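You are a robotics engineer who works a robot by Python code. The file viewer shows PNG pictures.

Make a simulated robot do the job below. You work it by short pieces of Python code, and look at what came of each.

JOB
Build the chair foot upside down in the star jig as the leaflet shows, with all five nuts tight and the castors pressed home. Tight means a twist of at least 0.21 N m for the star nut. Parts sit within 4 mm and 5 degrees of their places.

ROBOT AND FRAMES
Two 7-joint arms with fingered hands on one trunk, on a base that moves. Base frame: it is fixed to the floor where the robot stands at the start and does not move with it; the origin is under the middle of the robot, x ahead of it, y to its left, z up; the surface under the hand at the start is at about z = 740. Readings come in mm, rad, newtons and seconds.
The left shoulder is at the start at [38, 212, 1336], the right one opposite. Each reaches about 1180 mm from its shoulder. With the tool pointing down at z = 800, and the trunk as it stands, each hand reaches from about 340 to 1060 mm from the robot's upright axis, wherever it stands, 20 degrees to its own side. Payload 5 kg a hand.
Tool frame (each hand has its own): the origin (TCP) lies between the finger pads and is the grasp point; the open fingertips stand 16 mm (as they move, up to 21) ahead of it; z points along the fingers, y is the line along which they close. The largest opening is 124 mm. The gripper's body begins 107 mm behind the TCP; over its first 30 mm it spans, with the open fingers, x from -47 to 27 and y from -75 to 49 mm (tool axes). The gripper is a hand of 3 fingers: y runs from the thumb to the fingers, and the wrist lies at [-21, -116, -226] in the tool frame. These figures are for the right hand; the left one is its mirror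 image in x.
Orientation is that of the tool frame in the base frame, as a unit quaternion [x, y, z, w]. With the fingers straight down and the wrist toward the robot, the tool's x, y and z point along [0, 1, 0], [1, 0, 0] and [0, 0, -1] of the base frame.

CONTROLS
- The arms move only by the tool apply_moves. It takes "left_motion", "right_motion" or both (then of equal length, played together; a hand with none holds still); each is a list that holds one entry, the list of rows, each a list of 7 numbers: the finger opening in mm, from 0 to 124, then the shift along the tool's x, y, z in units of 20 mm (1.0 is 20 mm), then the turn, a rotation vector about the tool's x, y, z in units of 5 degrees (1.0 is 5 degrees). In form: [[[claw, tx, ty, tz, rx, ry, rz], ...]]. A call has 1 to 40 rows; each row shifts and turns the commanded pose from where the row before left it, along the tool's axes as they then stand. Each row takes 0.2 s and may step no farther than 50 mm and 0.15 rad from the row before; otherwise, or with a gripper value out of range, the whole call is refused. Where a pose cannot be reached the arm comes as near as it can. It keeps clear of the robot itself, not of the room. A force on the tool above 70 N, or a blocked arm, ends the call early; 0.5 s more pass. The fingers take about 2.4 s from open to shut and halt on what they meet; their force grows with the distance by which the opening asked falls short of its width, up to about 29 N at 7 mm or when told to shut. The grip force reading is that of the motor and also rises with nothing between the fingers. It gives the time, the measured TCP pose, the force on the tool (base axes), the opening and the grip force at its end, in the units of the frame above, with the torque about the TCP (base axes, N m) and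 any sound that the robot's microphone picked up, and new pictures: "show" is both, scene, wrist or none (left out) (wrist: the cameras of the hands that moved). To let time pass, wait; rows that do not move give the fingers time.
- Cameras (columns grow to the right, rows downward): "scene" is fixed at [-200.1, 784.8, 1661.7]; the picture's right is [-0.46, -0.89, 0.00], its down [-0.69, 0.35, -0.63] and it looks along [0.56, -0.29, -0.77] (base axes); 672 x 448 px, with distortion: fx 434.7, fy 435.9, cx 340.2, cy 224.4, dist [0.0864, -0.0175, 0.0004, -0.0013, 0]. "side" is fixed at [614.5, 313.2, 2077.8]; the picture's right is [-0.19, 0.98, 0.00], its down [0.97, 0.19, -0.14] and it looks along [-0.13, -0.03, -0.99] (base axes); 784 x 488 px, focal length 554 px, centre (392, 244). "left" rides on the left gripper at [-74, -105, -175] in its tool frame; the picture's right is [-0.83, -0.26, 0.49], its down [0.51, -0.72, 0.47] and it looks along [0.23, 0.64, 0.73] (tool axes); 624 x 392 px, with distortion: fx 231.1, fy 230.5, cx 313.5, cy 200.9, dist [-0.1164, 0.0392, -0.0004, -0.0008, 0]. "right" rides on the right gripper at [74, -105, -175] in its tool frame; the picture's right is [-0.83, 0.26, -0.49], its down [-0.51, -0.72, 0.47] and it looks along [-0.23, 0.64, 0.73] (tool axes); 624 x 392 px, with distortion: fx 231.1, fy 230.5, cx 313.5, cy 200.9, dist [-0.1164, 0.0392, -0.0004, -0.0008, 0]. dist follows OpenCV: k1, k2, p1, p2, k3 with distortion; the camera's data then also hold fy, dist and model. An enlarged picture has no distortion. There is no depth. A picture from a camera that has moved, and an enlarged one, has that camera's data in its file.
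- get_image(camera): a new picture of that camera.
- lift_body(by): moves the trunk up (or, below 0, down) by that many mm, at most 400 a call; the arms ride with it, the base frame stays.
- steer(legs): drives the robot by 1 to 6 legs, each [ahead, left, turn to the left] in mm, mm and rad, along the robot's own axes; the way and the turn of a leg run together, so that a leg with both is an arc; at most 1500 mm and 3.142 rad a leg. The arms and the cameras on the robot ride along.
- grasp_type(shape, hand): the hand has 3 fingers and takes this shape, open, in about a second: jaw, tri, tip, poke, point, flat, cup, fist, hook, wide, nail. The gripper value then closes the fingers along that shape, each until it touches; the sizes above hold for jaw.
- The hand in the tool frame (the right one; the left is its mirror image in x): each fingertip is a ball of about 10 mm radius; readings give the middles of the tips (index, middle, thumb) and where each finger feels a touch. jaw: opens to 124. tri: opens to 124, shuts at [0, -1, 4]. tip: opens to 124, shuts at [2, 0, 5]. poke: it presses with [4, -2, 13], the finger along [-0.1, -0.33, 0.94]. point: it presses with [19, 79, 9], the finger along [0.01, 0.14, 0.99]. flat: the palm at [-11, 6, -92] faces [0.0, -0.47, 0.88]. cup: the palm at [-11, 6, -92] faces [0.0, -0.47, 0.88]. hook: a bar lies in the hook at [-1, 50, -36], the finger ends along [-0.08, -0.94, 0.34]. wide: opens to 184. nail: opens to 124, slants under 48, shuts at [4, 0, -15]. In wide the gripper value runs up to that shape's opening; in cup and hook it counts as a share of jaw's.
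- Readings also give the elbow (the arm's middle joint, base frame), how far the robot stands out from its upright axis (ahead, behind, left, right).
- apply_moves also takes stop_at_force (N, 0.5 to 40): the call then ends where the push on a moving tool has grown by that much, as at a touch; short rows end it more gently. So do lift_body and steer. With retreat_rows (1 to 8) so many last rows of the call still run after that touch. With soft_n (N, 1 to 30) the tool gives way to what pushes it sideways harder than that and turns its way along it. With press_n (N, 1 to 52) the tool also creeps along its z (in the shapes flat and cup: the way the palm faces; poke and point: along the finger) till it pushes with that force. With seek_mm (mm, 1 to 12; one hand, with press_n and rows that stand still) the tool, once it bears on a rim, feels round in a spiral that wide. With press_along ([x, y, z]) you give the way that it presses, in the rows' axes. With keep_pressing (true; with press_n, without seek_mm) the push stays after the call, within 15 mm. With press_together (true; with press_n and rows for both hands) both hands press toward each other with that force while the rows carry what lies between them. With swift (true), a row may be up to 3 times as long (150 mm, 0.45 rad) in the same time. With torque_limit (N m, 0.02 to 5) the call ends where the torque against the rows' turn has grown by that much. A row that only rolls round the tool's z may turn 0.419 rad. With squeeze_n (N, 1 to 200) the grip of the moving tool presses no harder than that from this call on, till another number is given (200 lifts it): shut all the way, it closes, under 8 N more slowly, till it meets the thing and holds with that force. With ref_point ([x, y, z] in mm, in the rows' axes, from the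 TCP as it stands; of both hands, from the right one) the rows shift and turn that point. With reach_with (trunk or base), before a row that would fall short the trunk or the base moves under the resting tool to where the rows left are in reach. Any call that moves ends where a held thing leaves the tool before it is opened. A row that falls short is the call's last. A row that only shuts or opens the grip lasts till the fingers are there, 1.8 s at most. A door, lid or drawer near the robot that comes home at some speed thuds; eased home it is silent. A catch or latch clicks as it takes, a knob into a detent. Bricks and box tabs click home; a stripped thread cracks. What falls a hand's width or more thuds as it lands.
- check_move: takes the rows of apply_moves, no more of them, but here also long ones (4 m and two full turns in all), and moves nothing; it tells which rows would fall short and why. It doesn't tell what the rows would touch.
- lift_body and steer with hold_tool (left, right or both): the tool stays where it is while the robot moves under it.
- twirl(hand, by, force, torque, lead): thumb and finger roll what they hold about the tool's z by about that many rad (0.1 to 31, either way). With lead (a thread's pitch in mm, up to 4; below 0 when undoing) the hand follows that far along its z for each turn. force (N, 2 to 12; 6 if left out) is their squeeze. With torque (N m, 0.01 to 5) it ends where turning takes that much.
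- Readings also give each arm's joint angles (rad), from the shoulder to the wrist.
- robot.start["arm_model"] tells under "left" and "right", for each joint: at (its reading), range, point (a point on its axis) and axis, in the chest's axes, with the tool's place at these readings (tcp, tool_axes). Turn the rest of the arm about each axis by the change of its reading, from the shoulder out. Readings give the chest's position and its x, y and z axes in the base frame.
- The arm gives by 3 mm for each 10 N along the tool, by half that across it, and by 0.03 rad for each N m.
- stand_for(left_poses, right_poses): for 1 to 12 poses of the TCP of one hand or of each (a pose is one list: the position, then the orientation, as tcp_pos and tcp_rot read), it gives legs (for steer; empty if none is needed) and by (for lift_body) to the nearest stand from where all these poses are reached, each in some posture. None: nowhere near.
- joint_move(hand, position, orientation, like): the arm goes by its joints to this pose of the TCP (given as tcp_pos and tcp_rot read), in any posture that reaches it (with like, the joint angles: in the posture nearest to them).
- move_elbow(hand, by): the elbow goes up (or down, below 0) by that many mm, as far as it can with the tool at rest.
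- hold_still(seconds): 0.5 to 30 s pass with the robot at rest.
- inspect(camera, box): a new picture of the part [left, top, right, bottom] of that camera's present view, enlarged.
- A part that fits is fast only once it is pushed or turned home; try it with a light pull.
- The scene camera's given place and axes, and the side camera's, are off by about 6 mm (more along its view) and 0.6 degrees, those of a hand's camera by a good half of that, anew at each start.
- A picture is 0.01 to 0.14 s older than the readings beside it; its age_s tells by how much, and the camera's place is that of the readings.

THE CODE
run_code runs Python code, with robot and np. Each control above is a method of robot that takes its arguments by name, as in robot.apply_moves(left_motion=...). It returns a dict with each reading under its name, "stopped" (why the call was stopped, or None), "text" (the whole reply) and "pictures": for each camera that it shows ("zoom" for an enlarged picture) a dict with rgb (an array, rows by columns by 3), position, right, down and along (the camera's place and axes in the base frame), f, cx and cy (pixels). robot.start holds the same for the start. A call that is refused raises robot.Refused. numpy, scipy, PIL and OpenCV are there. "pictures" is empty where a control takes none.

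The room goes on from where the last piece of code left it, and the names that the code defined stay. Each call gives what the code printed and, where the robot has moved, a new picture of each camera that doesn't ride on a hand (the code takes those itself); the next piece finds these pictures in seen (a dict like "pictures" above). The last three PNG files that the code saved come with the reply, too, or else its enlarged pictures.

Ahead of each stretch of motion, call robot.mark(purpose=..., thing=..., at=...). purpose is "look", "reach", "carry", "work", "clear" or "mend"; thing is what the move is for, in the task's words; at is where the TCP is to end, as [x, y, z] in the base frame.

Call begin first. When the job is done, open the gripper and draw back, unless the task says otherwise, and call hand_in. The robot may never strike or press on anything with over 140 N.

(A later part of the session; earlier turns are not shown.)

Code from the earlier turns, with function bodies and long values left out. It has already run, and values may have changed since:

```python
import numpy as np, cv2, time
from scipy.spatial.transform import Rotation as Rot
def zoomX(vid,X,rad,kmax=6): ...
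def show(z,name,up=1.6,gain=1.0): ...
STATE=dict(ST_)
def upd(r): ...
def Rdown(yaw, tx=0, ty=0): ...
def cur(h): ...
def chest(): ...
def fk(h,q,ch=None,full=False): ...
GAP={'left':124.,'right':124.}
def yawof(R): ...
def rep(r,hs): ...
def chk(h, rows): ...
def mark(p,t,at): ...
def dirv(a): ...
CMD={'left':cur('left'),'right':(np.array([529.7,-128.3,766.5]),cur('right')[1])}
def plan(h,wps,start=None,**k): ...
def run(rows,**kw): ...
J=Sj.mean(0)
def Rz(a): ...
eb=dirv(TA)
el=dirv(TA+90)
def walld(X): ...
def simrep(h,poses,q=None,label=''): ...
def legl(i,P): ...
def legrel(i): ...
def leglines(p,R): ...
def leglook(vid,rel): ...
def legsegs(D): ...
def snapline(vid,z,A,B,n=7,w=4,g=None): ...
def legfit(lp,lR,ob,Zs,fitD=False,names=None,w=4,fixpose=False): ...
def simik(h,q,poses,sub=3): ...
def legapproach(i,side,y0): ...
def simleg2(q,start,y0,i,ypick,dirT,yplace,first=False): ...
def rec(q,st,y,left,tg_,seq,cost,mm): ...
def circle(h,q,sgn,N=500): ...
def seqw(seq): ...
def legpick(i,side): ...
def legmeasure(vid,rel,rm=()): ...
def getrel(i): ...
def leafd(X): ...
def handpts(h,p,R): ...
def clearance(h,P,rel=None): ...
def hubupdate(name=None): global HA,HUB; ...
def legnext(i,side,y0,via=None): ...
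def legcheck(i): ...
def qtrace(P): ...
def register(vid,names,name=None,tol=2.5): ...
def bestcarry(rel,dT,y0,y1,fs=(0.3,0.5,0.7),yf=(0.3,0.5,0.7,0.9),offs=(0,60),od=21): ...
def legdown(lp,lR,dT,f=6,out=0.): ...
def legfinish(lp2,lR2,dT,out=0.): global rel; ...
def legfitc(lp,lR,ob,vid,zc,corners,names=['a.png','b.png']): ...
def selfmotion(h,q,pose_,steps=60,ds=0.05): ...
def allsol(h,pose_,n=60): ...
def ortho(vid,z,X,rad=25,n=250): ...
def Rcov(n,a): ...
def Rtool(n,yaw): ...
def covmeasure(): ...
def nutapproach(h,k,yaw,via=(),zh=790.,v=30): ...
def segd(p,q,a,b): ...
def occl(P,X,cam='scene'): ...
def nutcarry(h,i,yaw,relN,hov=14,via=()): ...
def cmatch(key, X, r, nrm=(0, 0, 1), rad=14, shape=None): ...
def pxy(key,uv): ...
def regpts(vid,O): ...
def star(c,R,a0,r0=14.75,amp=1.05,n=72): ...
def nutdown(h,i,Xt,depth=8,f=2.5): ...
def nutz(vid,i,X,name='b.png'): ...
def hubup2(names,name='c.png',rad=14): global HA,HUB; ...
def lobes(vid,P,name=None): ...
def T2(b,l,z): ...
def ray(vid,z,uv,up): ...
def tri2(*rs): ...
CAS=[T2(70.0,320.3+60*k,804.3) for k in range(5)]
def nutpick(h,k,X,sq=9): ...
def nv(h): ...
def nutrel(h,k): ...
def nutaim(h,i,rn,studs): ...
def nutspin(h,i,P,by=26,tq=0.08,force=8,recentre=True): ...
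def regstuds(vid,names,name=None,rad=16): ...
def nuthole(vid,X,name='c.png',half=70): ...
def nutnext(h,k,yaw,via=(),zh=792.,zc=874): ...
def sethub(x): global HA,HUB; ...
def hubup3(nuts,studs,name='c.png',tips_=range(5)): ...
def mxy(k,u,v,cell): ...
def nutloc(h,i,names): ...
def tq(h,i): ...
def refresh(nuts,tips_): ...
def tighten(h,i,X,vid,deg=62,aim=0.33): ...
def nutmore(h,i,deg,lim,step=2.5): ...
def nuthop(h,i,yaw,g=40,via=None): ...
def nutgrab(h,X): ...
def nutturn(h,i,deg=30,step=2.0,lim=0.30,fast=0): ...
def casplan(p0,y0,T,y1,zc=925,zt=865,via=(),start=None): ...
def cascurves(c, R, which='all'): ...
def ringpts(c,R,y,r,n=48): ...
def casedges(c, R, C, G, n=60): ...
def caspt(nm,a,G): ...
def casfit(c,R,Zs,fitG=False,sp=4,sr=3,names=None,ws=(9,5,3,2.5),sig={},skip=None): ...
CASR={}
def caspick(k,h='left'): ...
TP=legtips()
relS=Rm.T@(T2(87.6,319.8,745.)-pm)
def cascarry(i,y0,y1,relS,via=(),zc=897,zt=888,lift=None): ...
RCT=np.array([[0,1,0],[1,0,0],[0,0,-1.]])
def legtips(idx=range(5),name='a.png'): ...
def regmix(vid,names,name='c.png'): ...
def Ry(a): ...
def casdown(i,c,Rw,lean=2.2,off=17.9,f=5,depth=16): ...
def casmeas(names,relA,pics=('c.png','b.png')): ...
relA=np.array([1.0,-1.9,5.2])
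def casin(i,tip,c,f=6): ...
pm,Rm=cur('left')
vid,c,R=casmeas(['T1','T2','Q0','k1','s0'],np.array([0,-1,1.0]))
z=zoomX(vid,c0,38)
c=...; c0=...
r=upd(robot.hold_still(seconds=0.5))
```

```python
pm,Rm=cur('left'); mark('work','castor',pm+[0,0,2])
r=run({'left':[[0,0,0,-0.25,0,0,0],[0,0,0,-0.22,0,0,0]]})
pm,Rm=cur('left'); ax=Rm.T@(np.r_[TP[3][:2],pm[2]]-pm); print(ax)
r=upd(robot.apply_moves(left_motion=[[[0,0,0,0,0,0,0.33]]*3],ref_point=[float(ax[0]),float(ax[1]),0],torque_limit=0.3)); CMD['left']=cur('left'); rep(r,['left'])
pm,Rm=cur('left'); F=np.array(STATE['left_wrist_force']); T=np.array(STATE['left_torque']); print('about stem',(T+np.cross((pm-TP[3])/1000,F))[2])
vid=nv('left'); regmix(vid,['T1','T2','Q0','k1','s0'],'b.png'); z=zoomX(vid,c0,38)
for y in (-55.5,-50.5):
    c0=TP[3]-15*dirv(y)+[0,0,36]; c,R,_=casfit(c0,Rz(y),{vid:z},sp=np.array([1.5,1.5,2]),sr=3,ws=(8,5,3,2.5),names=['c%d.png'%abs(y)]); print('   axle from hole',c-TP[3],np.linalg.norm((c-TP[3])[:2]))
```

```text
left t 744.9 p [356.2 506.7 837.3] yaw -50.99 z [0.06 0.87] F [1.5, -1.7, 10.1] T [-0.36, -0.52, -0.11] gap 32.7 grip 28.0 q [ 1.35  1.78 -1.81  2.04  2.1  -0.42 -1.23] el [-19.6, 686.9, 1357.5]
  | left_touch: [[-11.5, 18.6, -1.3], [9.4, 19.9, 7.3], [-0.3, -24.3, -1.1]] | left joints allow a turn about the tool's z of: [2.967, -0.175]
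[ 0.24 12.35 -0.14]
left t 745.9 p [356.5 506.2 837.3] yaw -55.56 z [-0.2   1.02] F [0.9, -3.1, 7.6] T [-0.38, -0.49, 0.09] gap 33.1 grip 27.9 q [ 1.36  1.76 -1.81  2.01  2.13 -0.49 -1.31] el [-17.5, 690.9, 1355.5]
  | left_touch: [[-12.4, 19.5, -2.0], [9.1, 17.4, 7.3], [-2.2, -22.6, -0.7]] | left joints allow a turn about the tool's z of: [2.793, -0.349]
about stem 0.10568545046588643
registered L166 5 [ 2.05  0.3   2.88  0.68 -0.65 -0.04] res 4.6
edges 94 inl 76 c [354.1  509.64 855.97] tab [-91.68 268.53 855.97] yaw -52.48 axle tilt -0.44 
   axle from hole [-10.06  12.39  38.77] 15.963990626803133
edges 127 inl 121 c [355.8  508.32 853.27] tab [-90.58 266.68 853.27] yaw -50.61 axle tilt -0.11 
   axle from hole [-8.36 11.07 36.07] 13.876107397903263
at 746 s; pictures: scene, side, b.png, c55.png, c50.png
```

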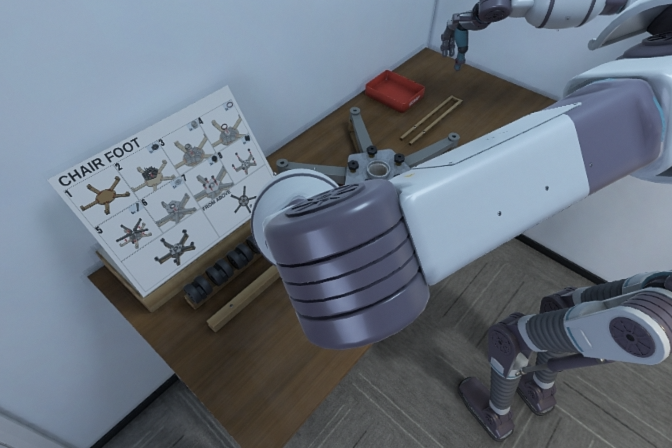

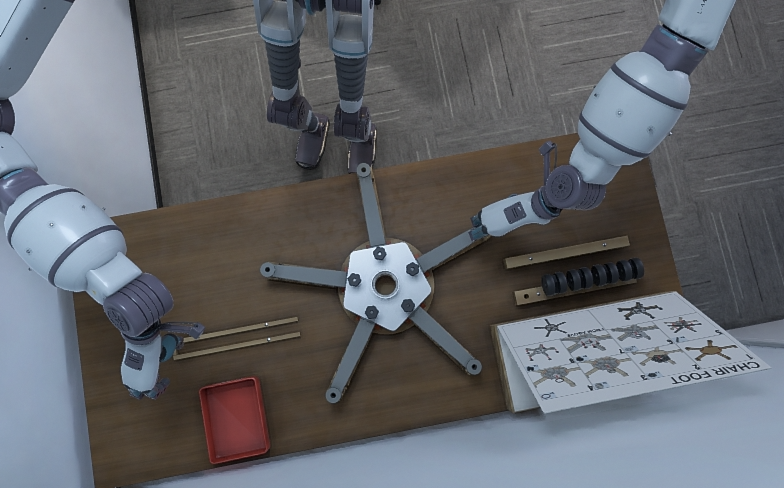

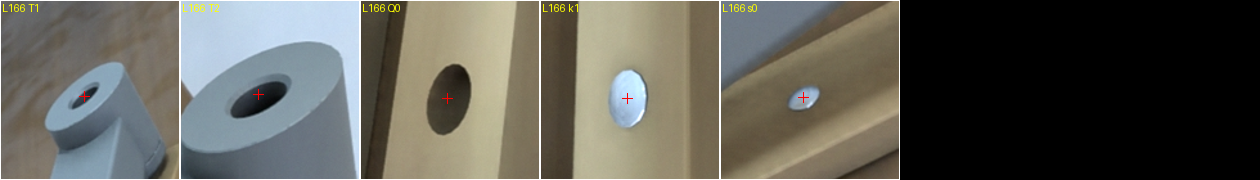

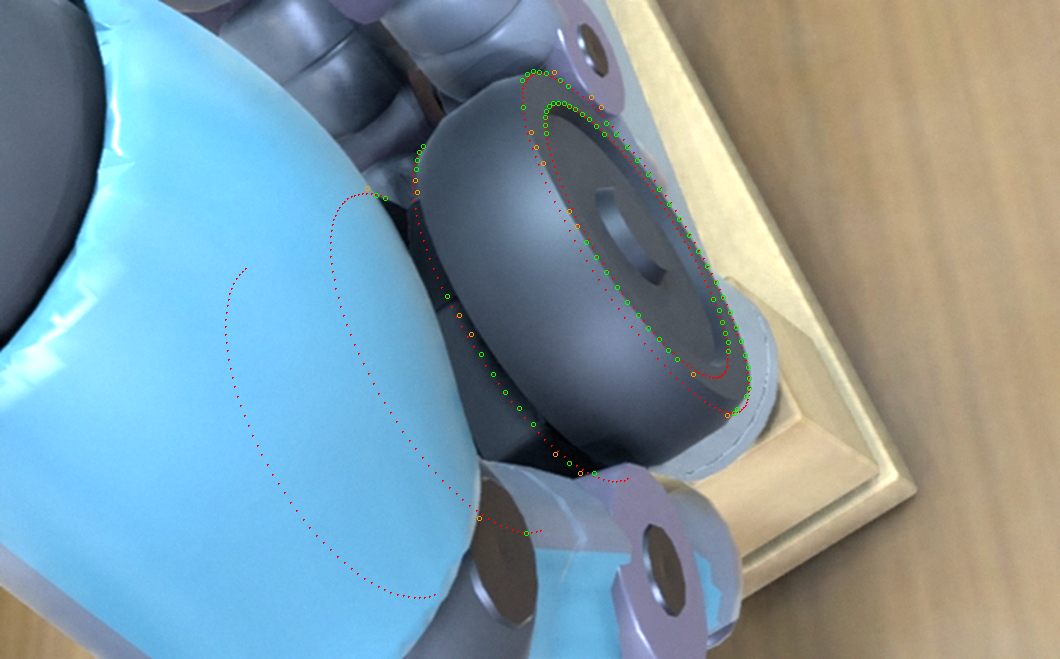

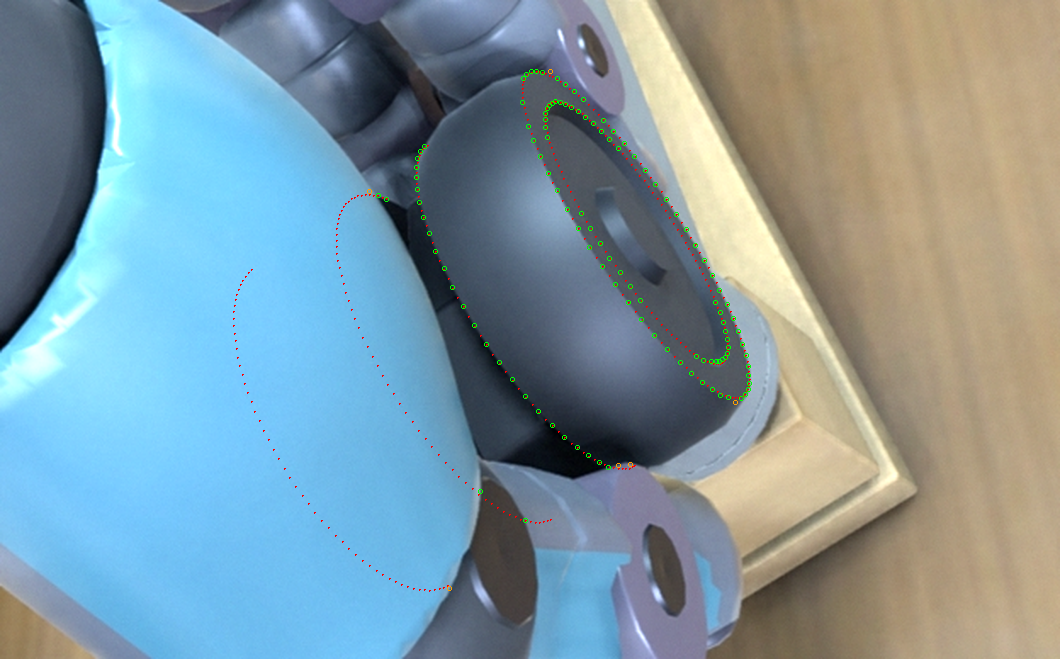

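```python
def ik1(h,q,pose_,n=40):
    ch=chest(); q=np.array(q,float)
    for it in range(n):
        p,R,P,A=fk(h,q,ch,True); Jm=np.r_[np.cross(A,p-P).T/1000,A.T]; e=np.r_[(pose_[0]-p)/1000,Rot.from_matrix(pose_[1]@R.T).as_rotvec()]
        if np.linalg.norm(e)<1e-5: return q
        dq=Jm.T@np.linalg.solve(Jm@Jm.T+1e-4*np.eye(6),e); q=q+dq*min(1,0.4/np.abs(dq).max())
    return None
def bestpost(h,pose_):
    best=(-9,None,None)
    for q0 in ([1.4,0.9,-1.7,1.8,0.6,-1.2,1.5],[0.6,0.8,-0.8,1.9,0.5,-1.2,1.0],[1.4,1.5,-1.7,1.8,2.0,-0.6,-1.0],[1.4,0.6,-1.7,1.7,0.9,-1.7,2.6]):
        q=ik1(h,q0,pose_)
        if q is None or q[5]>0: continue
        for s in selfmotion(h,q,pose_,steps=30,ds=0.08):
            if s[1][5]<0 and s[3][0]>best[0]: best=(s[3][0],s[1],s[2],s[3][1])
        if best[0]>0.25: break
    return best
def Rtilt(yaw,ty=0,tx=0): return Rdown(yaw)@Rot.from_euler('y',ty,degrees=True).as_matrix()@Rot.from_euler('x',tx,degrees=True).as_matrix()
print((Rtilt(111.4,12)@[0,0,-1])@eb, (Rtilt(21.4,0,10)@[0,0,-1])@eb)
PS={'d2':(CAS[2]+[0,0,5],Rdown(21.4)),'d4':(CAS[4]+[0,0,5],Rdown(21.4)),'w-1':(CAS[1]+[0,0,5],Rdown(-68.6)),'w+1':(CAS[1]+[0,0,5],Rtilt(111.4,12)),'w+4':(CAS[4]+[0,0,5],Rtilt(111.4,12)),'w-4':(CAS[4]+[0,0,5],Rdown(-68.6)),
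'T0':(np.array([816,220,880.]),Rdown(75.4)),'T1':(np.array([557,7,880.]),Rdown(93.4)),'T2':(np.array([272,186,880.]),Rdown(21.4)),'T4':(np.array([691,535,880.]),Rtilt(-32.6,12))}
for D in ([0,0,0],[-150,0,0],[-150,-80,0]):
    print('base',D)
    for n,(p,R) in PS.items():
        b=bestpost('left',(p-np.array(D),R)); print('  ',n,round(b[0],2),None if b[1] is None else (b[3],b[1].round(2),b[2].round()))
```

```text
0.20791167815105488 0.1736481670876785
base [0, 0, 0]
   d2 0.77 (4, array([ 1.26,  1.7 , -1.76,  1.74,  0.55, -0.32,  1.29]), array([  14.,  691., 1345.]))
   d4 0.85 (2, array([ 0.98,  1.72, -1.58,  1.51,  1.41, -0.07,  0.45]), array([  17.,  690., 1362.]))
   w-1 0.72 (5, array([ 0.13,  1.34, -0.22,  1.34,  2.14, -1.13, -1.7 ]), array([  55.,  676., 1216.]))
   w+1 0.48 (6, array([ 1.72,  1.31, -2.08,  1.63,  1.14, -1.53,  2.36]), array([ 189.,  666., 1297.]))
   w+4 0.64 (6, array([ 1.54,  1.46, -1.91,  1.42,  1.08, -1.36,  2.06]), array([ 117.,  684., 1297.]))
   w-4 0.59 (6, array([ 0.4 ,  1.32, -0.46,  0.82,  2.24, -1.42, -2.06]), array([  86.,  672., 1208.]))
   T0 0.5 (3, array([ 1.84,  0.44, -2.06,  1.33,  1.16, -1.5 ,  2.33]), array([ 485.,  388., 1309.]))
   T1 -0.08 (7, array([ 2.27, -0.21, -2.62,  1.77,  2.03, -1.1 ,  3.09]), array([ 476.,   93., 1494.]))
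   T2 -0.21 (4, array([ 1.75,  0.61, -2.63,  2.73,  0.2 , -1.88,  2.72]), array([ 436.,  471., 1260.]))
   T4 0.91 (4, array([ 1.48,  1.32, -1.6 ,  1.61,  1.44, -0.5 , -0.32]), array([ 182.,  666., 1278.]))
base [-150, 0, 0]
   d2 1.03 (4, array([ 0.16,  1.13, -0.03,  1.48,  0.88, -0.78,  0.44]), array([  49.,  645., 1129.]))
   d4 1.23 (4, array([ 0.11,  1.3 , -0.13,  1.27,  1.29, -0.56,  0.17]), array([  50.,  671., 1198.]))
   w-1 0.74 (6, array([ 1.  ,  1.14, -0.94,  0.93,  2.09, -1.26, -1.71]), array([ 203.,  635., 1179.]))
   w+1 0.5 (6, array([ 1.7 ,  1.02, -2.04,  1.21,  1.28, -1.51,  2.2 ]), array([ 312.,  602., 1275.]))
   w+4 0.63 (3, array([ 1.59,  1.15, -1.93,  1.01,  1.21, -1.37,  1.92]), array([ 253.,  635., 1262.]))
   w-4 -9 None
   T0 0.43 (4, array([ 1.43,  0.04, -0.7 ,  0.46, -0.  , -1.52,  1.61]), array([ 487.,  206., 1162.]))
   T1 0.16 (7, array([ 1.72,  0.18, -1.88,  1.35,  1.31, -1.84,  2.84]), array([ 510.,  263., 1259.]))
   T2 0.0 (4, array([ 1.86,  0.83, -2.36,  2.51,  0.39, -1.56,  2.32]), array([ 380.,  549., 1312.]))
   T4 1.11 (4, array([ 1.1 ,  0.89, -0.74,  1.14,  1.28, -0.89, -0.65]), array([ 287.,  570., 1135.]))
base [-150, -80, 0]
   d2 1.23 (4, array([ 0.36,  1.29, -0.38,  1.27,  1.2 , -0.57,  0.29]), array([  83.,  669., 1195.]))
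   d4 0.93 (4, array([ 0.34,  1.12,  0.02,  0.97,  1.32, -0.75, -0.26]), array([  85.,  643., 1130.]))
   w-1 0.45 (4, array([ 1.07,  0.95, -0.54,  0.49,  1.7 , -1.54, -1.91]), array([ 267.,  590., 1148.]))
   w+1 0.55 (6, array([ 1.63,  1.03, -1.95,  1.03,  1.24, -1.46,  2.02]), array([ 304.,  604., 1259.]))
   w+4 0.63 (4, array([ 1.32,  1.07, -1.44,  0.67,  1.02, -1.37,  1.64]), array([ 265.,  615., 1205.]))
   w-4 -9 None
   T0 0.49 (4, array([ 1.38,  0.1 , -0.48,  0.53, -0.18, -1.5 ,  1.49]), array([ 477.,  242., 1142.]))
   T1 0.19 (7, array([ 1.74,  0.33, -1.9 ,  1.46,  1.28, -1.81,  2.81]), array([ 499.,  333., 1269.]))
   T2 -0.0 (4, array([ 2.02,  1.04, -2.55,  2.51,  0.28, -1.39,  2.21]), array([ 298.,  615., 1346.]))
   T4 0.91 (4, array([ 1.02,  0.75, -0.29,  0.94,  1.11, -1.08, -0.95]), array([ 305.,  530., 1093.]))
at 746 s; pictures: none, as the robot has not moved
```

```python
import inspect as _i
print(eb,el)
print(walld(np.array(STATE['right_elbow'])),walld(np.array(STATE['right_elbow'])-[200,0,0]))
```

```text
[0.93 0.36 0.  ] [-0.36  0.93  0.  ]
(np.float64(140.1850262915677), np.float64(754.3445093774271)) (np.float64(213.09537875647212), np.float64(940.5811344097858))
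at 746 s; pictures: none, as the robot has not moved
```

```python
from PIL import Image
for c in ('scene','side'):
    r=robot.get_image(camera=c); im=Image.fromarray(np.array(r['pictures'][c]['rgb'],np.uint8)); im.resize((im.width*3//2,im.height*3//2),Image.LANCZOS).save(c+'.png')
```

```text
at 746 s; pictures: scene.png, side.png
```

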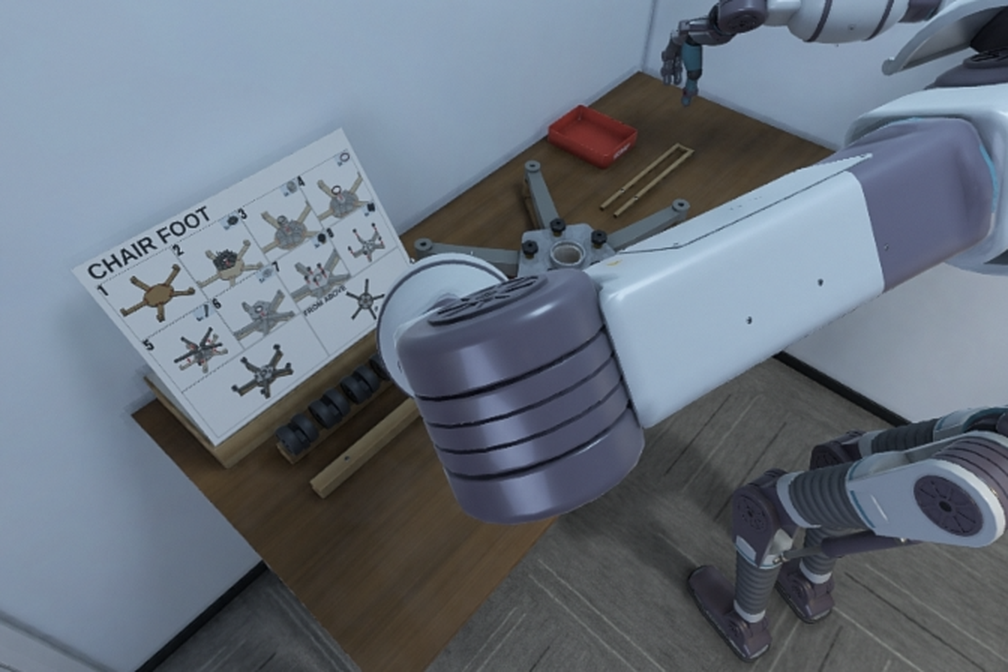

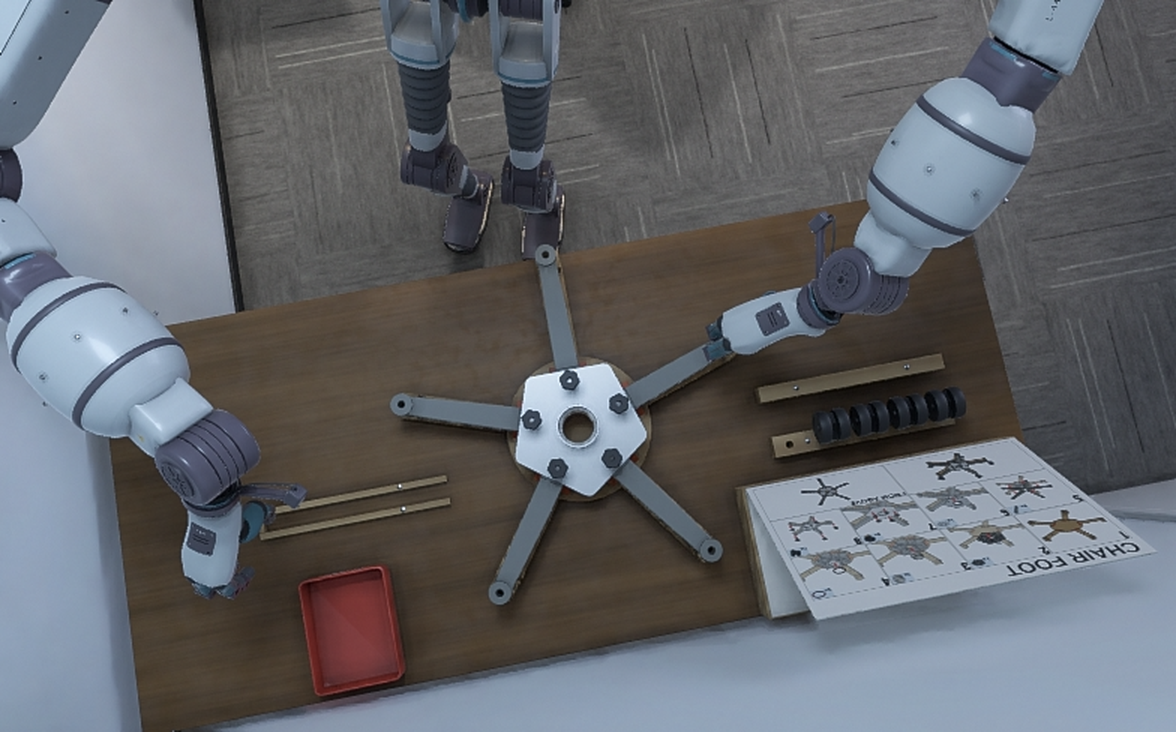

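```python
import time
def PS():
    P={}
    def dpose(i,yaw,z): R=Rdown(yaw); return (np.r_[TP[i][:2],z]-(R@relS)*[1,1,0],R)
    P['d2']=(CAS[2]+[0,0,5],Rdown(21.4)); P['d4']=(CAS[4]+[0,0,5],Rdown(21.4)); P['d3']=(CAS[3]+[0,0,5],Rdown(21.4))
    P['T2h']=dpose(2,21.4,897); P['T1h']=dpose(1,93.4,897); P['T1l']=dpose(1,93.4,850)
    P['w-1']=(CAS[1]+[0,0,5],Rdown(-68.6)); P['w+3']=(CAS[3]+[0,0,5],Rtilt(111.4,12)); P['w+4']=(CAS[4]+[0,0,5],Rtilt(111.4,12))
    P['T0l']=(np.r_[TP[0][:2],850]-16*dirv(165.4),Rdown(75.4)); P['T4']=(np.r_[TP[4][:2],855]-16*dirv(237.4),Rtilt(-32.6,12))
    return P
POS=PS()
def movedpose(ps,dx,dy,th):
    Rm=Rz(-th); return (Rm@(ps[0]-[dx,dy,0]),Rm@ps[1])
t0=time.time()
print(list(POS))
for dx,dy,th in [(-200,0,0),(-230,0,0),(-200,-80,0),(-200,-80,20),(-170,-100,20),(-200,0,-15),(-200,100,-20)]:
    print((dx,dy,th),' '.join('%s %.2f'%(k,bestpost('left',movedpose(v,dx,dy,th))[0]) for k,v in POS.items()),round(time.time()-t0))
q=lambda ps:[float(x) for x in np.r_[ps[0],Rot.from_matrix(ps[1]).as_quat()]]
print(robot.stand_for(left_poses=[q(v) for k,v in POS.items()])['text'][:400])
```

```text
['d2', 'd4', 'd3', 'T2h', 'T1h', 'T1l', 'w-1', 'w+3', 'w+4', 'T0l', 'T4']
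(-200, 0, 0) d2 1.14 d4 1.12 d3 1.24 T2h 0.07 T1h 0.27 T1l 0.28 w-1 0.68 w+3 0.59 w+4 0.64 T0l -9.00 T4 0.84 3
(-230, 0, 0) d2 1.22 d4 1.04 d3 1.16 T2h 0.13 T1h 0.34 T1l 0.35 w-1 0.48 w+3 0.60 w+4 0.60 T0l -9.00 T4 0.66 6
(-200, -80, 0) d2 1.11 d4 0.79 d3 0.97 T2h 0.07 T1h 0.28 T1l 0.30 w-1 -9.00 w+3 0.51 w+4 -9.00 T0l -9.00 T4 0.57 10
(-200, -80, 20) d2 0.87 d4 0.43 d3 0.71 T2h 0.22 T1h 0.22 T1l 0.21 w-1 -9.00 w+3 -9.00 w+4 -9.00 T0l -9.00 T4 -9.00 13
(-170, -100, 20) d2 0.90 d4 0.44 d3 0.73 T2h 0.16 T1h 0.28 T1l 0.28 w-1 -9.00 w+3 -9.00 w+4 -9.00 T0l -9.00 T4 -9.00 16
(-200, 0, -15) d2 0.91 d4 0.67 d3 0.89 T2h -0.04 T1h 0.15 T1l 0.17 w-1 0.73 w+3 0.64 w+4 0.70 T0l 0.37 T4 1.05 21
(-200, 100, -20) d2 0.82 d4 0.78 d3 0.79 T2h -0.02 T1h 0.12 T1l 0.13 w-1 0.84 w+3 0.57 w+4 0.63 T0l 0.42 T4 1.20 27
legs: [[150.0, -150.0, 0.0]]
by: -500.0
at 746 s; pictures: scene, side
```

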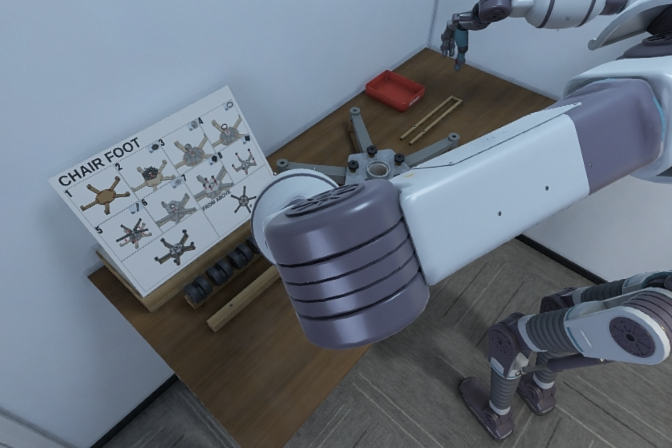

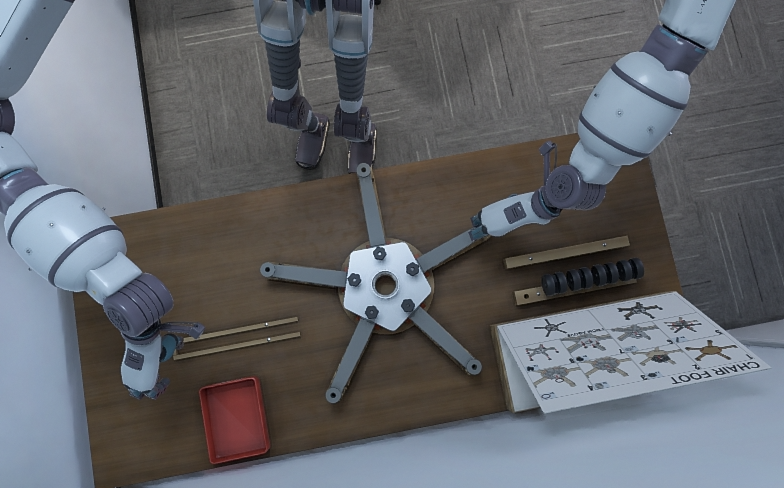

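```python
p,R=CMD['left']; Rt=Rdown(21.4); tp=CAS[2]-Rt@np.array([0,0.8,4.8])+[0,0,46]
p1=p+[0,0,2.5]
w=[(np.r_[p1[:2],870],None,None,10),(np.r_[p1[:2],908],None,None,25),(np.r_[(p1[:2]+tp[:2])/2-15*eb[:2],912],Rdown(-15),66,60),(tp+[0,0,40]-5*eb,Rt,63,20),(tp,Rt,63)]
GAP0=GAP['left']; GAP['left']=72.
rl,PL=plan('left',w,start=(p1,R),v=36,acc=0.25); GAP['left']=GAP0
print(len(rl),chk('left',[[0,0,0,-2.5/20,0,0,0]]+rl),clearance('left',PL)); simrep('left',PL)
print(np.array([np.r_[q[0],yawof(q[1])] for q in PL]).round(0)); print([round(q[0]) for q in rl])
```

```text
16 every row is in reach (15, 'leaflet', 0, 15)
 side wall: elbow 1363 wrist 1175; back wall wrist 406; elbow zmin 1360; joint margin 0.43 (j4); err 0.0 end q [ 1.28  1.77 -1.7   1.8   0.75 -0.37  1.08] elbow [ -12.  688. 1363.]
[[356. 506. 849. -56.]
 [356. 506. 866. -56.]
 [357. 506. 893. -55.]
 [361. 524. 908. -49.]
 [366. 543. 909. -41.]
 [372. 562. 910. -34.]
 [377. 581. 910. -27.]
 [384. 601. 910. -20.]
 [391. 622. 908. -12.]
 [400. 644. 906.  -5.]
 [410. 666. 902.   2.]
 [420. 689. 898.  10.]
 [431. 712. 894.  17.]
 [439. 727. 878.  21.]
 [441. 728. 860.  21.]
 [442. 729. 852.  21.]]
[72, 72, 72, 71, 70, 69, 68, 67, 66, 65, 65, 64, 63, 63, 63, 63]
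at 746 s; pictures: scene, side
```

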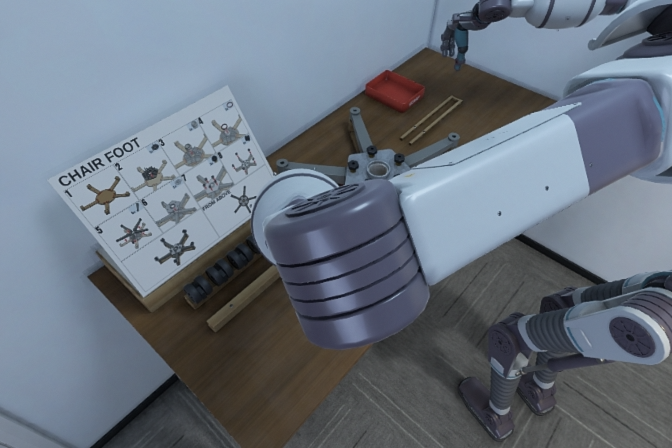

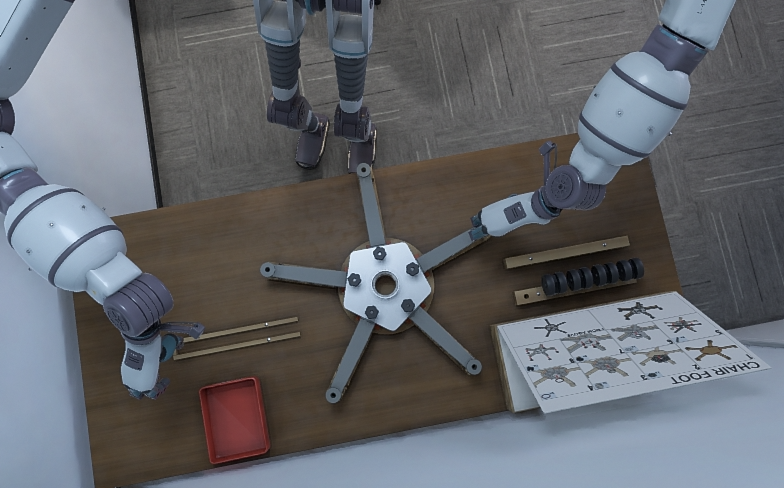

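```python
mark('clear','castor',[356,506,905])
r=run({'left':[[0,0,0,-2.5/20,0,0,0],[72,0,0,0,0,0,0]]})
print(STATE['left_finger_gap'],STATE['left_wrist_force'])
if STATE['left_finger_gap']>62 and np.linalg.norm(STATE['left_wrist_force'])<6:
    mark('reach','castor',tp)
    rl,PL=plan('left',w,v=36,acc=0.25)
    r=run({'left':rl})
    vid=nv('left'); print(vid); show(zoomX(vid,CAS[2],110),'a.png',1.3,1.6)
```

```text
left t 747.7 p [355.5 508.8 836.3] yaw -55.92 z [-1.23  1.66] F [-0.3, 0.2, -0.3] T [-0.01, 0.02, 0.02] gap 73.5 grip 0.1 q [ 1.35  1.76 -1.8   2.01  2.1  -0.5  -1.27] el [-13.7, 686.0, 1353.2]
  | left joints allow a turn about the tool's z of: [2.793, -0.349]
73.5 [-0.3, 0.2, -0.3]
left t 751.4 p [442.3 731.2 847.6] yaw 20.94 z [-0.98  0.4 ] F [0.3, 0.8, 0.7] T [-0.02, 0.0, 0.01] gap 64.4 grip 0.1 q [ 1.28  1.75 -1.7   1.79  0.79 -0.38  1.03] el [-4.9, 690.4, 1360.3]
  | left joints allow a turn about the tool's z of: [0.0, -2.443]
L167
at 751 s; pictures: scene, side, a.png
```

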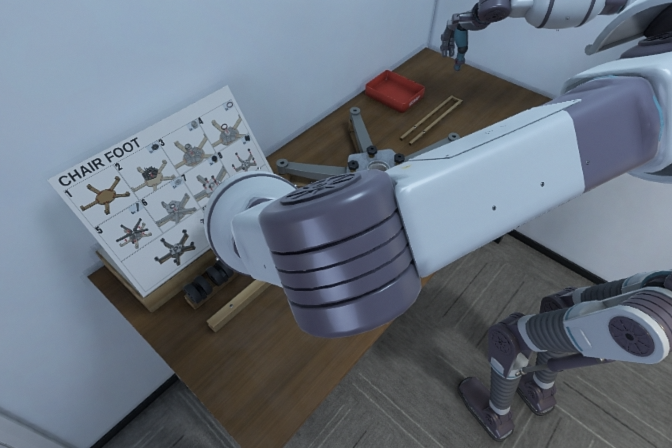

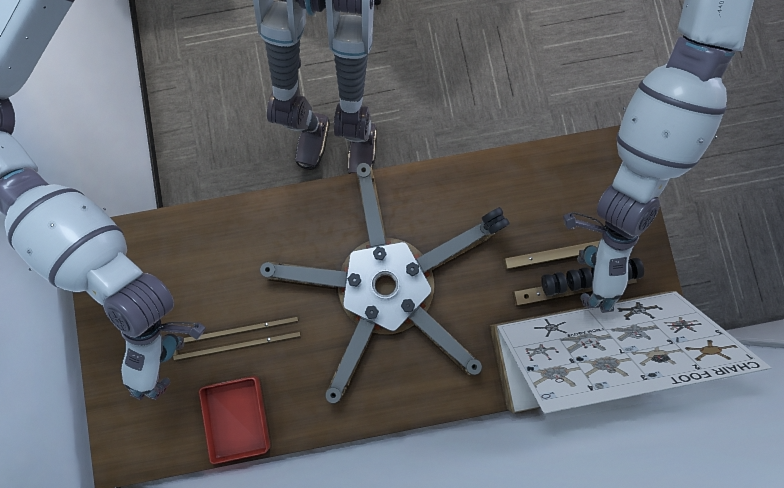

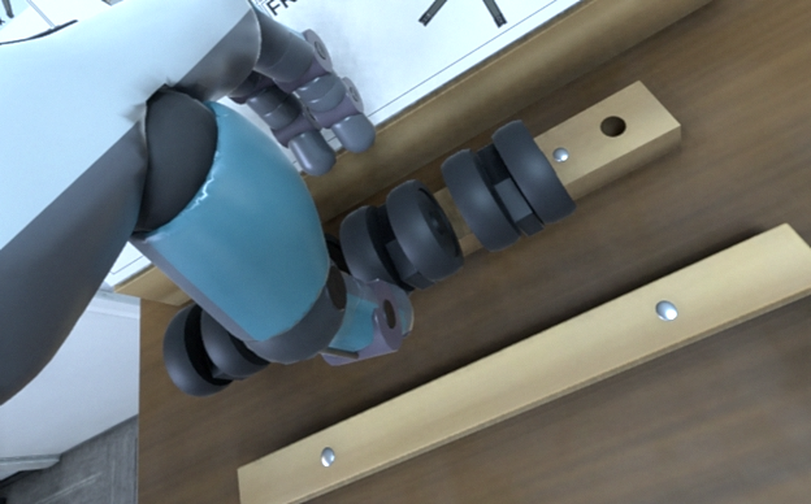

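```python
z=zoomX(vid,CAS[2],40); c,R_,_=casfit(CAS[2],CASR[2],{vid:z},sp=np.array([3,3,0.4]),sr=2,ws=(8,5,3,2.5),names=['c.png']); print(c-CAS[2])
o=legtips([0,1,2,4])
for i in o: print(i,o[i],o[i]-TP[i], o[i]-(J+270*dirv(57.38-72-72*i)))
```

```text
edges 188 inl 180 c [441.76 728.51 800.46] tab [ 69.74 440.37 800.46] yaw 21.38 axle tilt -0.34 
[-0.89 -0.32 -0.39]
0 [801.11 224.62 817.2 ] [0. 0. 0.] [ 2.5  -0.25 65.69]
1 [556.26  22.56 817.2 ] [-0.  0.  0.] [ 2.98 -0.92 65.69]
2 [286.51 192.05 817.2 ] [-0.02  0.1   0.  ] [ 0.57 -2.54 65.69]
4 [682.57 520.94 817.2 ] [0.09 0.02 0.  ] [-0.34  0.51 65.69]
at 751 s; pictures: c.png, a.png
```

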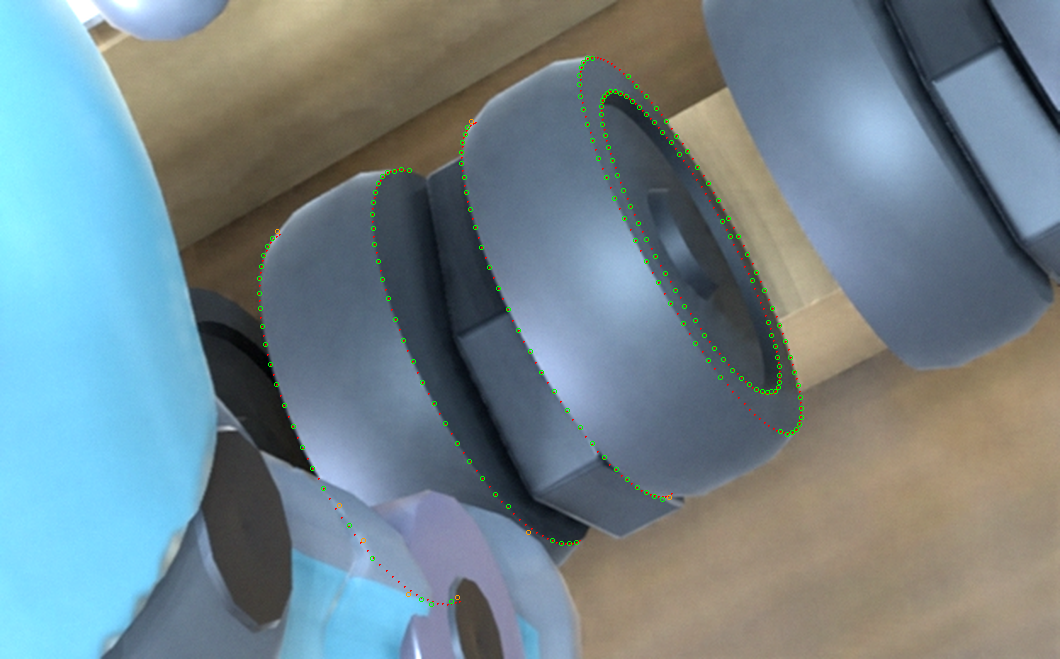

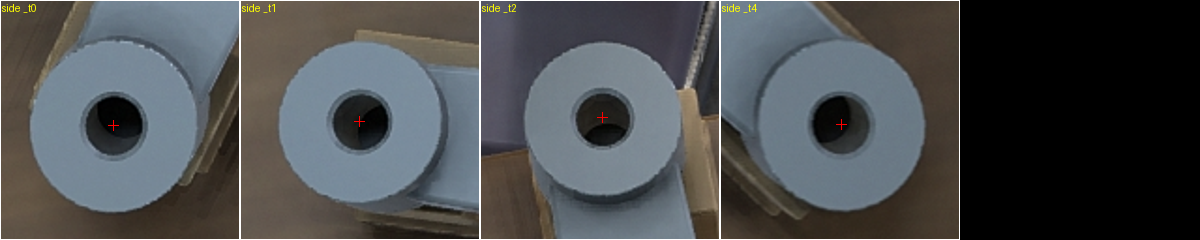

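```python
CAS[2]=(CAS[2]+c)/2
r=caspick(2)
vid=nv('left'); pm,Rm=cur('left'); c0=pm+Rm@relA
z=zoomX(vid,c0,40); c,R_,_=casfit(c0,Rm@RCT,{vid:z},sp=np.array([3,3,0.4]),sr=2,ws=(8,5,3,2.5),names=['c.png']); print('in tool',Rm.T@(c-pm))
```

```text
left t 753.5 p [440.4 729.2 803.8] yaw 20.88 z [-1.04  0.3 ] F [0.1, 0.6, 0.8] T [0.01, -0.03, 0.03] gap 64.4 grip 0.0 q [ 1.29  1.7  -1.78  1.74  0.61 -0.33  1.21] el [14.9, 692.5, 1340.9]
  | left joints allow a turn about the tool's z of: [0.0, -2.443]
left t 755.5 p [442.3 729.1 805.7] yaw 20.94 z [-1.14  0.37] F [2.9, 1.0, 0.7] T [-0.04, -0.03, -0.04] gap 39.2 grip 28.1 q [ 1.29  1.69 -1.78  1.74  0.61 -0.33  1.21] el [14.9, 692.5, 1340.9]
  | left_mean force: [1.34, 0.45, -0.05] | left_touch: [[-11.8, 23.9, 3.8], [12.7, 24.6, 4.7], [-0.8, -22.2, 1.7]] | right_mean force: [-0.06, -0.07, -0.03] | left joints allow a turn about the tool's z of: [0.0, -2.443]
[[-11.3, 29.8, 5.7], [11.9, 30.2, 5.0], [-1.6, -29.4, 3.7]] castor in tool [-0.43 -0.16  5.04]
edges 169 inl 162 c [440.51 728.36 802.73] tab [ 68.52 440.69 802.73] yaw 21.12 axle tilt -0.38 
in tool [-0.09 -1.89  3.  ]
at 756 s; pictures: scene, side, c.png
```

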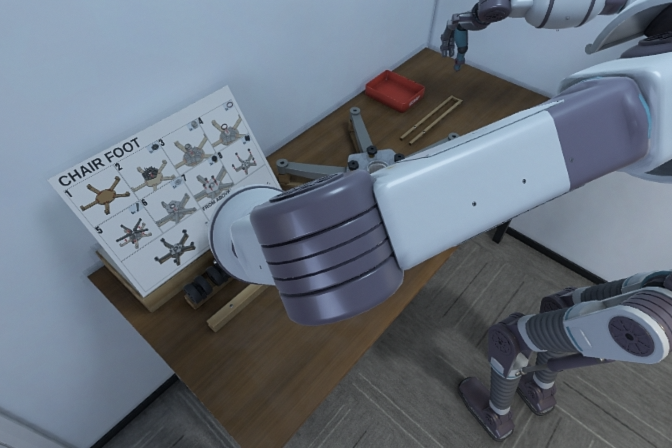

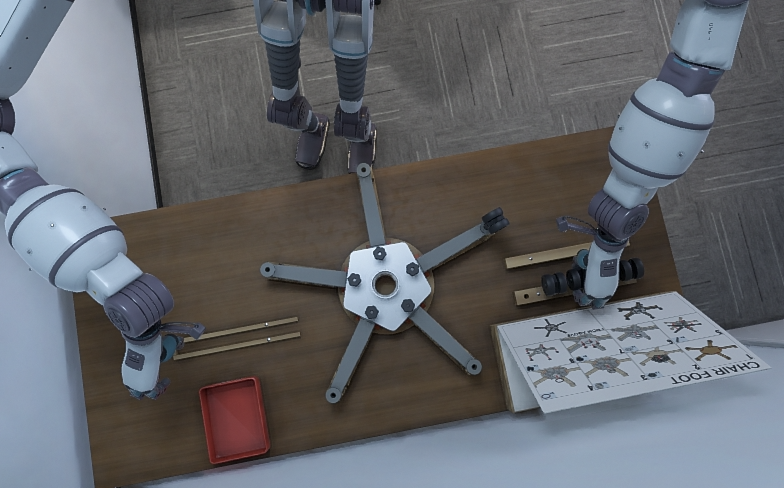

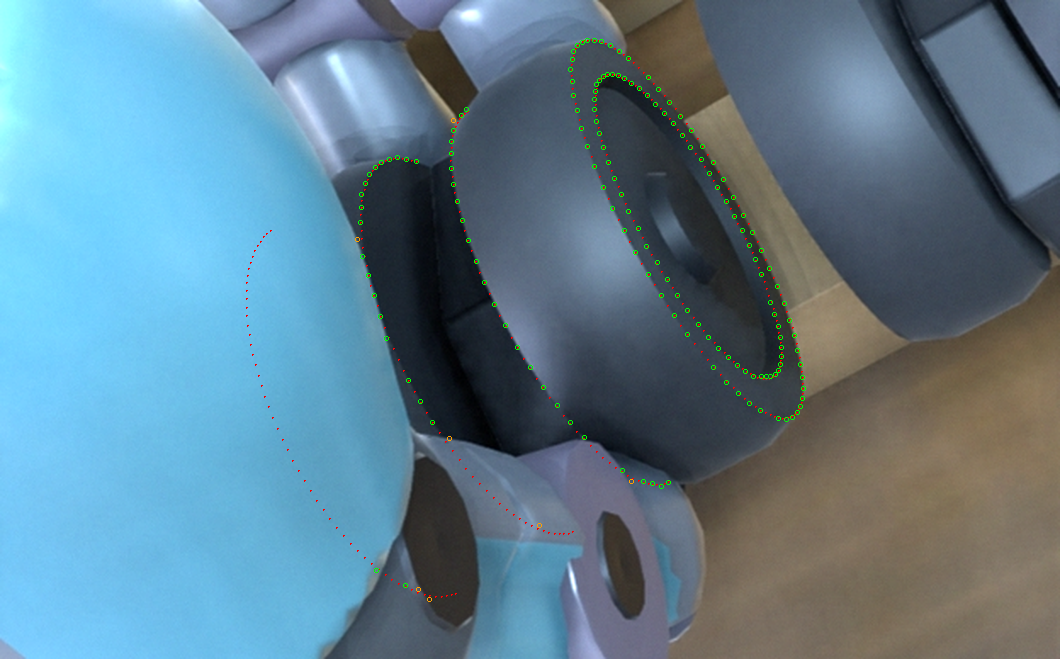

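```python
p,R=CMD['left']; Rt=Rdown(21.4); F=np.array(STATE['left_wrist_force'])*[0.2,0.2,0]
for back in (220,250,280):
    tp=np.r_[TP[2][:2],895]-(Rt@relS)*[1,1,0]+[back,0,0]
    w=[(p+F+[0,0,12],None,None,8),(np.r_[(p+F)[:2],905],None,None,50),(np.r_[(0.25*p+0.75*tp)[:2],918],Rt,None,60),(tp,Rt,None)]
    rl,PL=plan('left',w,v=38,acc=0.25); print(back,tp,chk('left',rl),clearance('left',PL),len(rl)); simrep('left',PL)
```

```text
220 [490.22 185.27 895.  ] every row is in reach (-1, 'leaflet', 0, 0) 20
 side wall: elbow 1165 wrist 735; back wall wrist 407; elbow zmin 1195; joint margin 0.08 (j4); err 0.0 end q [ 1.36  0.99 -1.65  2.4   0.39 -1.62  1.85] elbow [ 294.  592. 1195.]
250 [520.22 185.27 895.  ] every row is in reach (-1, 'leaflet', 0, 0) 20
 side wall: elbow 1157 wrist 725; back wall wrist 407; elbow zmin 1196; joint margin 0.13 (j4); err 0.0 end q [ 1.37  0.97 -1.63  2.34  0.43 -1.59  1.82] elbow [ 302.  587. 1196.]
280 [550.22 185.27 895.  ] every row is in reach (-1, 'leaflet', 0, 0) 20
 side wall: elbow 1148 wrist 714; back wall wrist 407; elbow zmin 1197; joint margin 0.17 (j4); err 0.0 end q [ 1.39  0.95 -1.6   2.27  0.45 -1.56  1.78] elbow [ 311.  581. 1197.]
at 756 s; pictures: scene, side
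```

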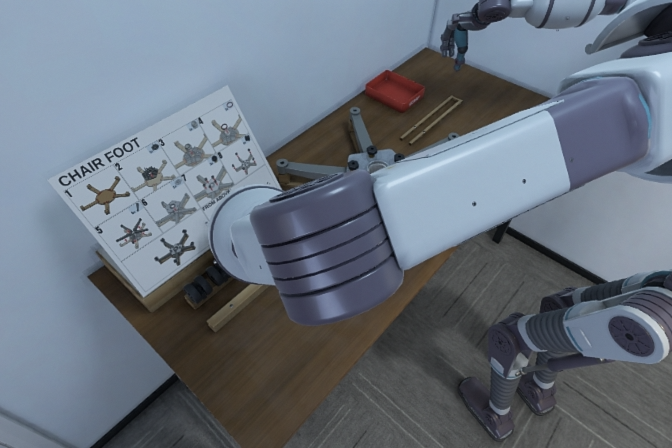

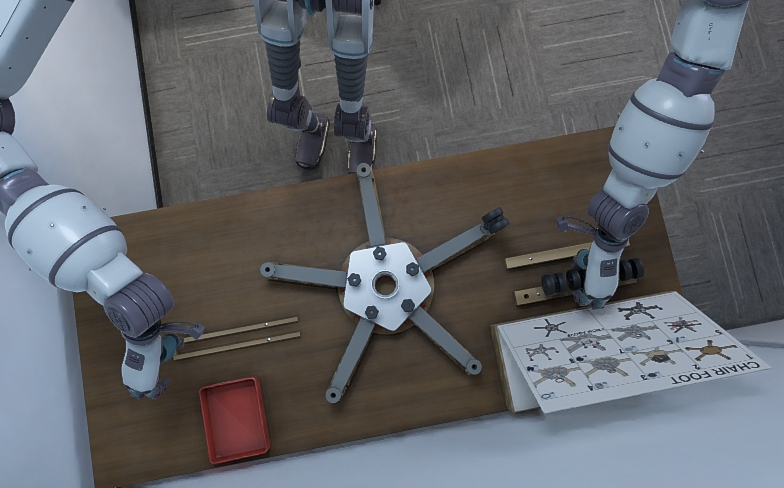

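```python
back=230; tp=np.r_[TP[2][:2],897]-(Rt@relS)*[1,1,0]+[back,0,0]
w=[(p+F+[0,0,12],None,None,8),(np.r_[(p+F)[:2],905],None,None,50),(np.r_[(0.25*p+0.75*tp)[:2],920],Rt,None,60),(tp,Rt,None)]
rl,PL=plan('left',w,v=38,acc=0.25); mark('carry','castor',tp-[back,0,0]); r=run({'left':rl})
vid=nv('left'); pm,Rm=cur('left'); show(zoomX(vid,pm+Rm@np.array([0,0,30]),90),'a.png',1.3,1.6)
```

```text
left t 760.0 p [498.3 188.1 888.1] yaw 20.94 z [-1.14  0.37] F [0.1, -0.7, -0.5] T [0.01, -0.02, 0.0] gap 38.7 grip 28.3 q [ 1.38  0.99 -1.66  2.37  0.42 -1.6   1.83] el [299.3, 591.0, 1193.9]
  | left_touch: [[-12.1, 23.3, 3.8], [11.3, 22.9, 3.7], [0.0, -22.3, 2.6]] | left joints allow a turn about the tool's z of: [4.887, -1.047]
at 760 s; pictures: scene, side, a.png
```

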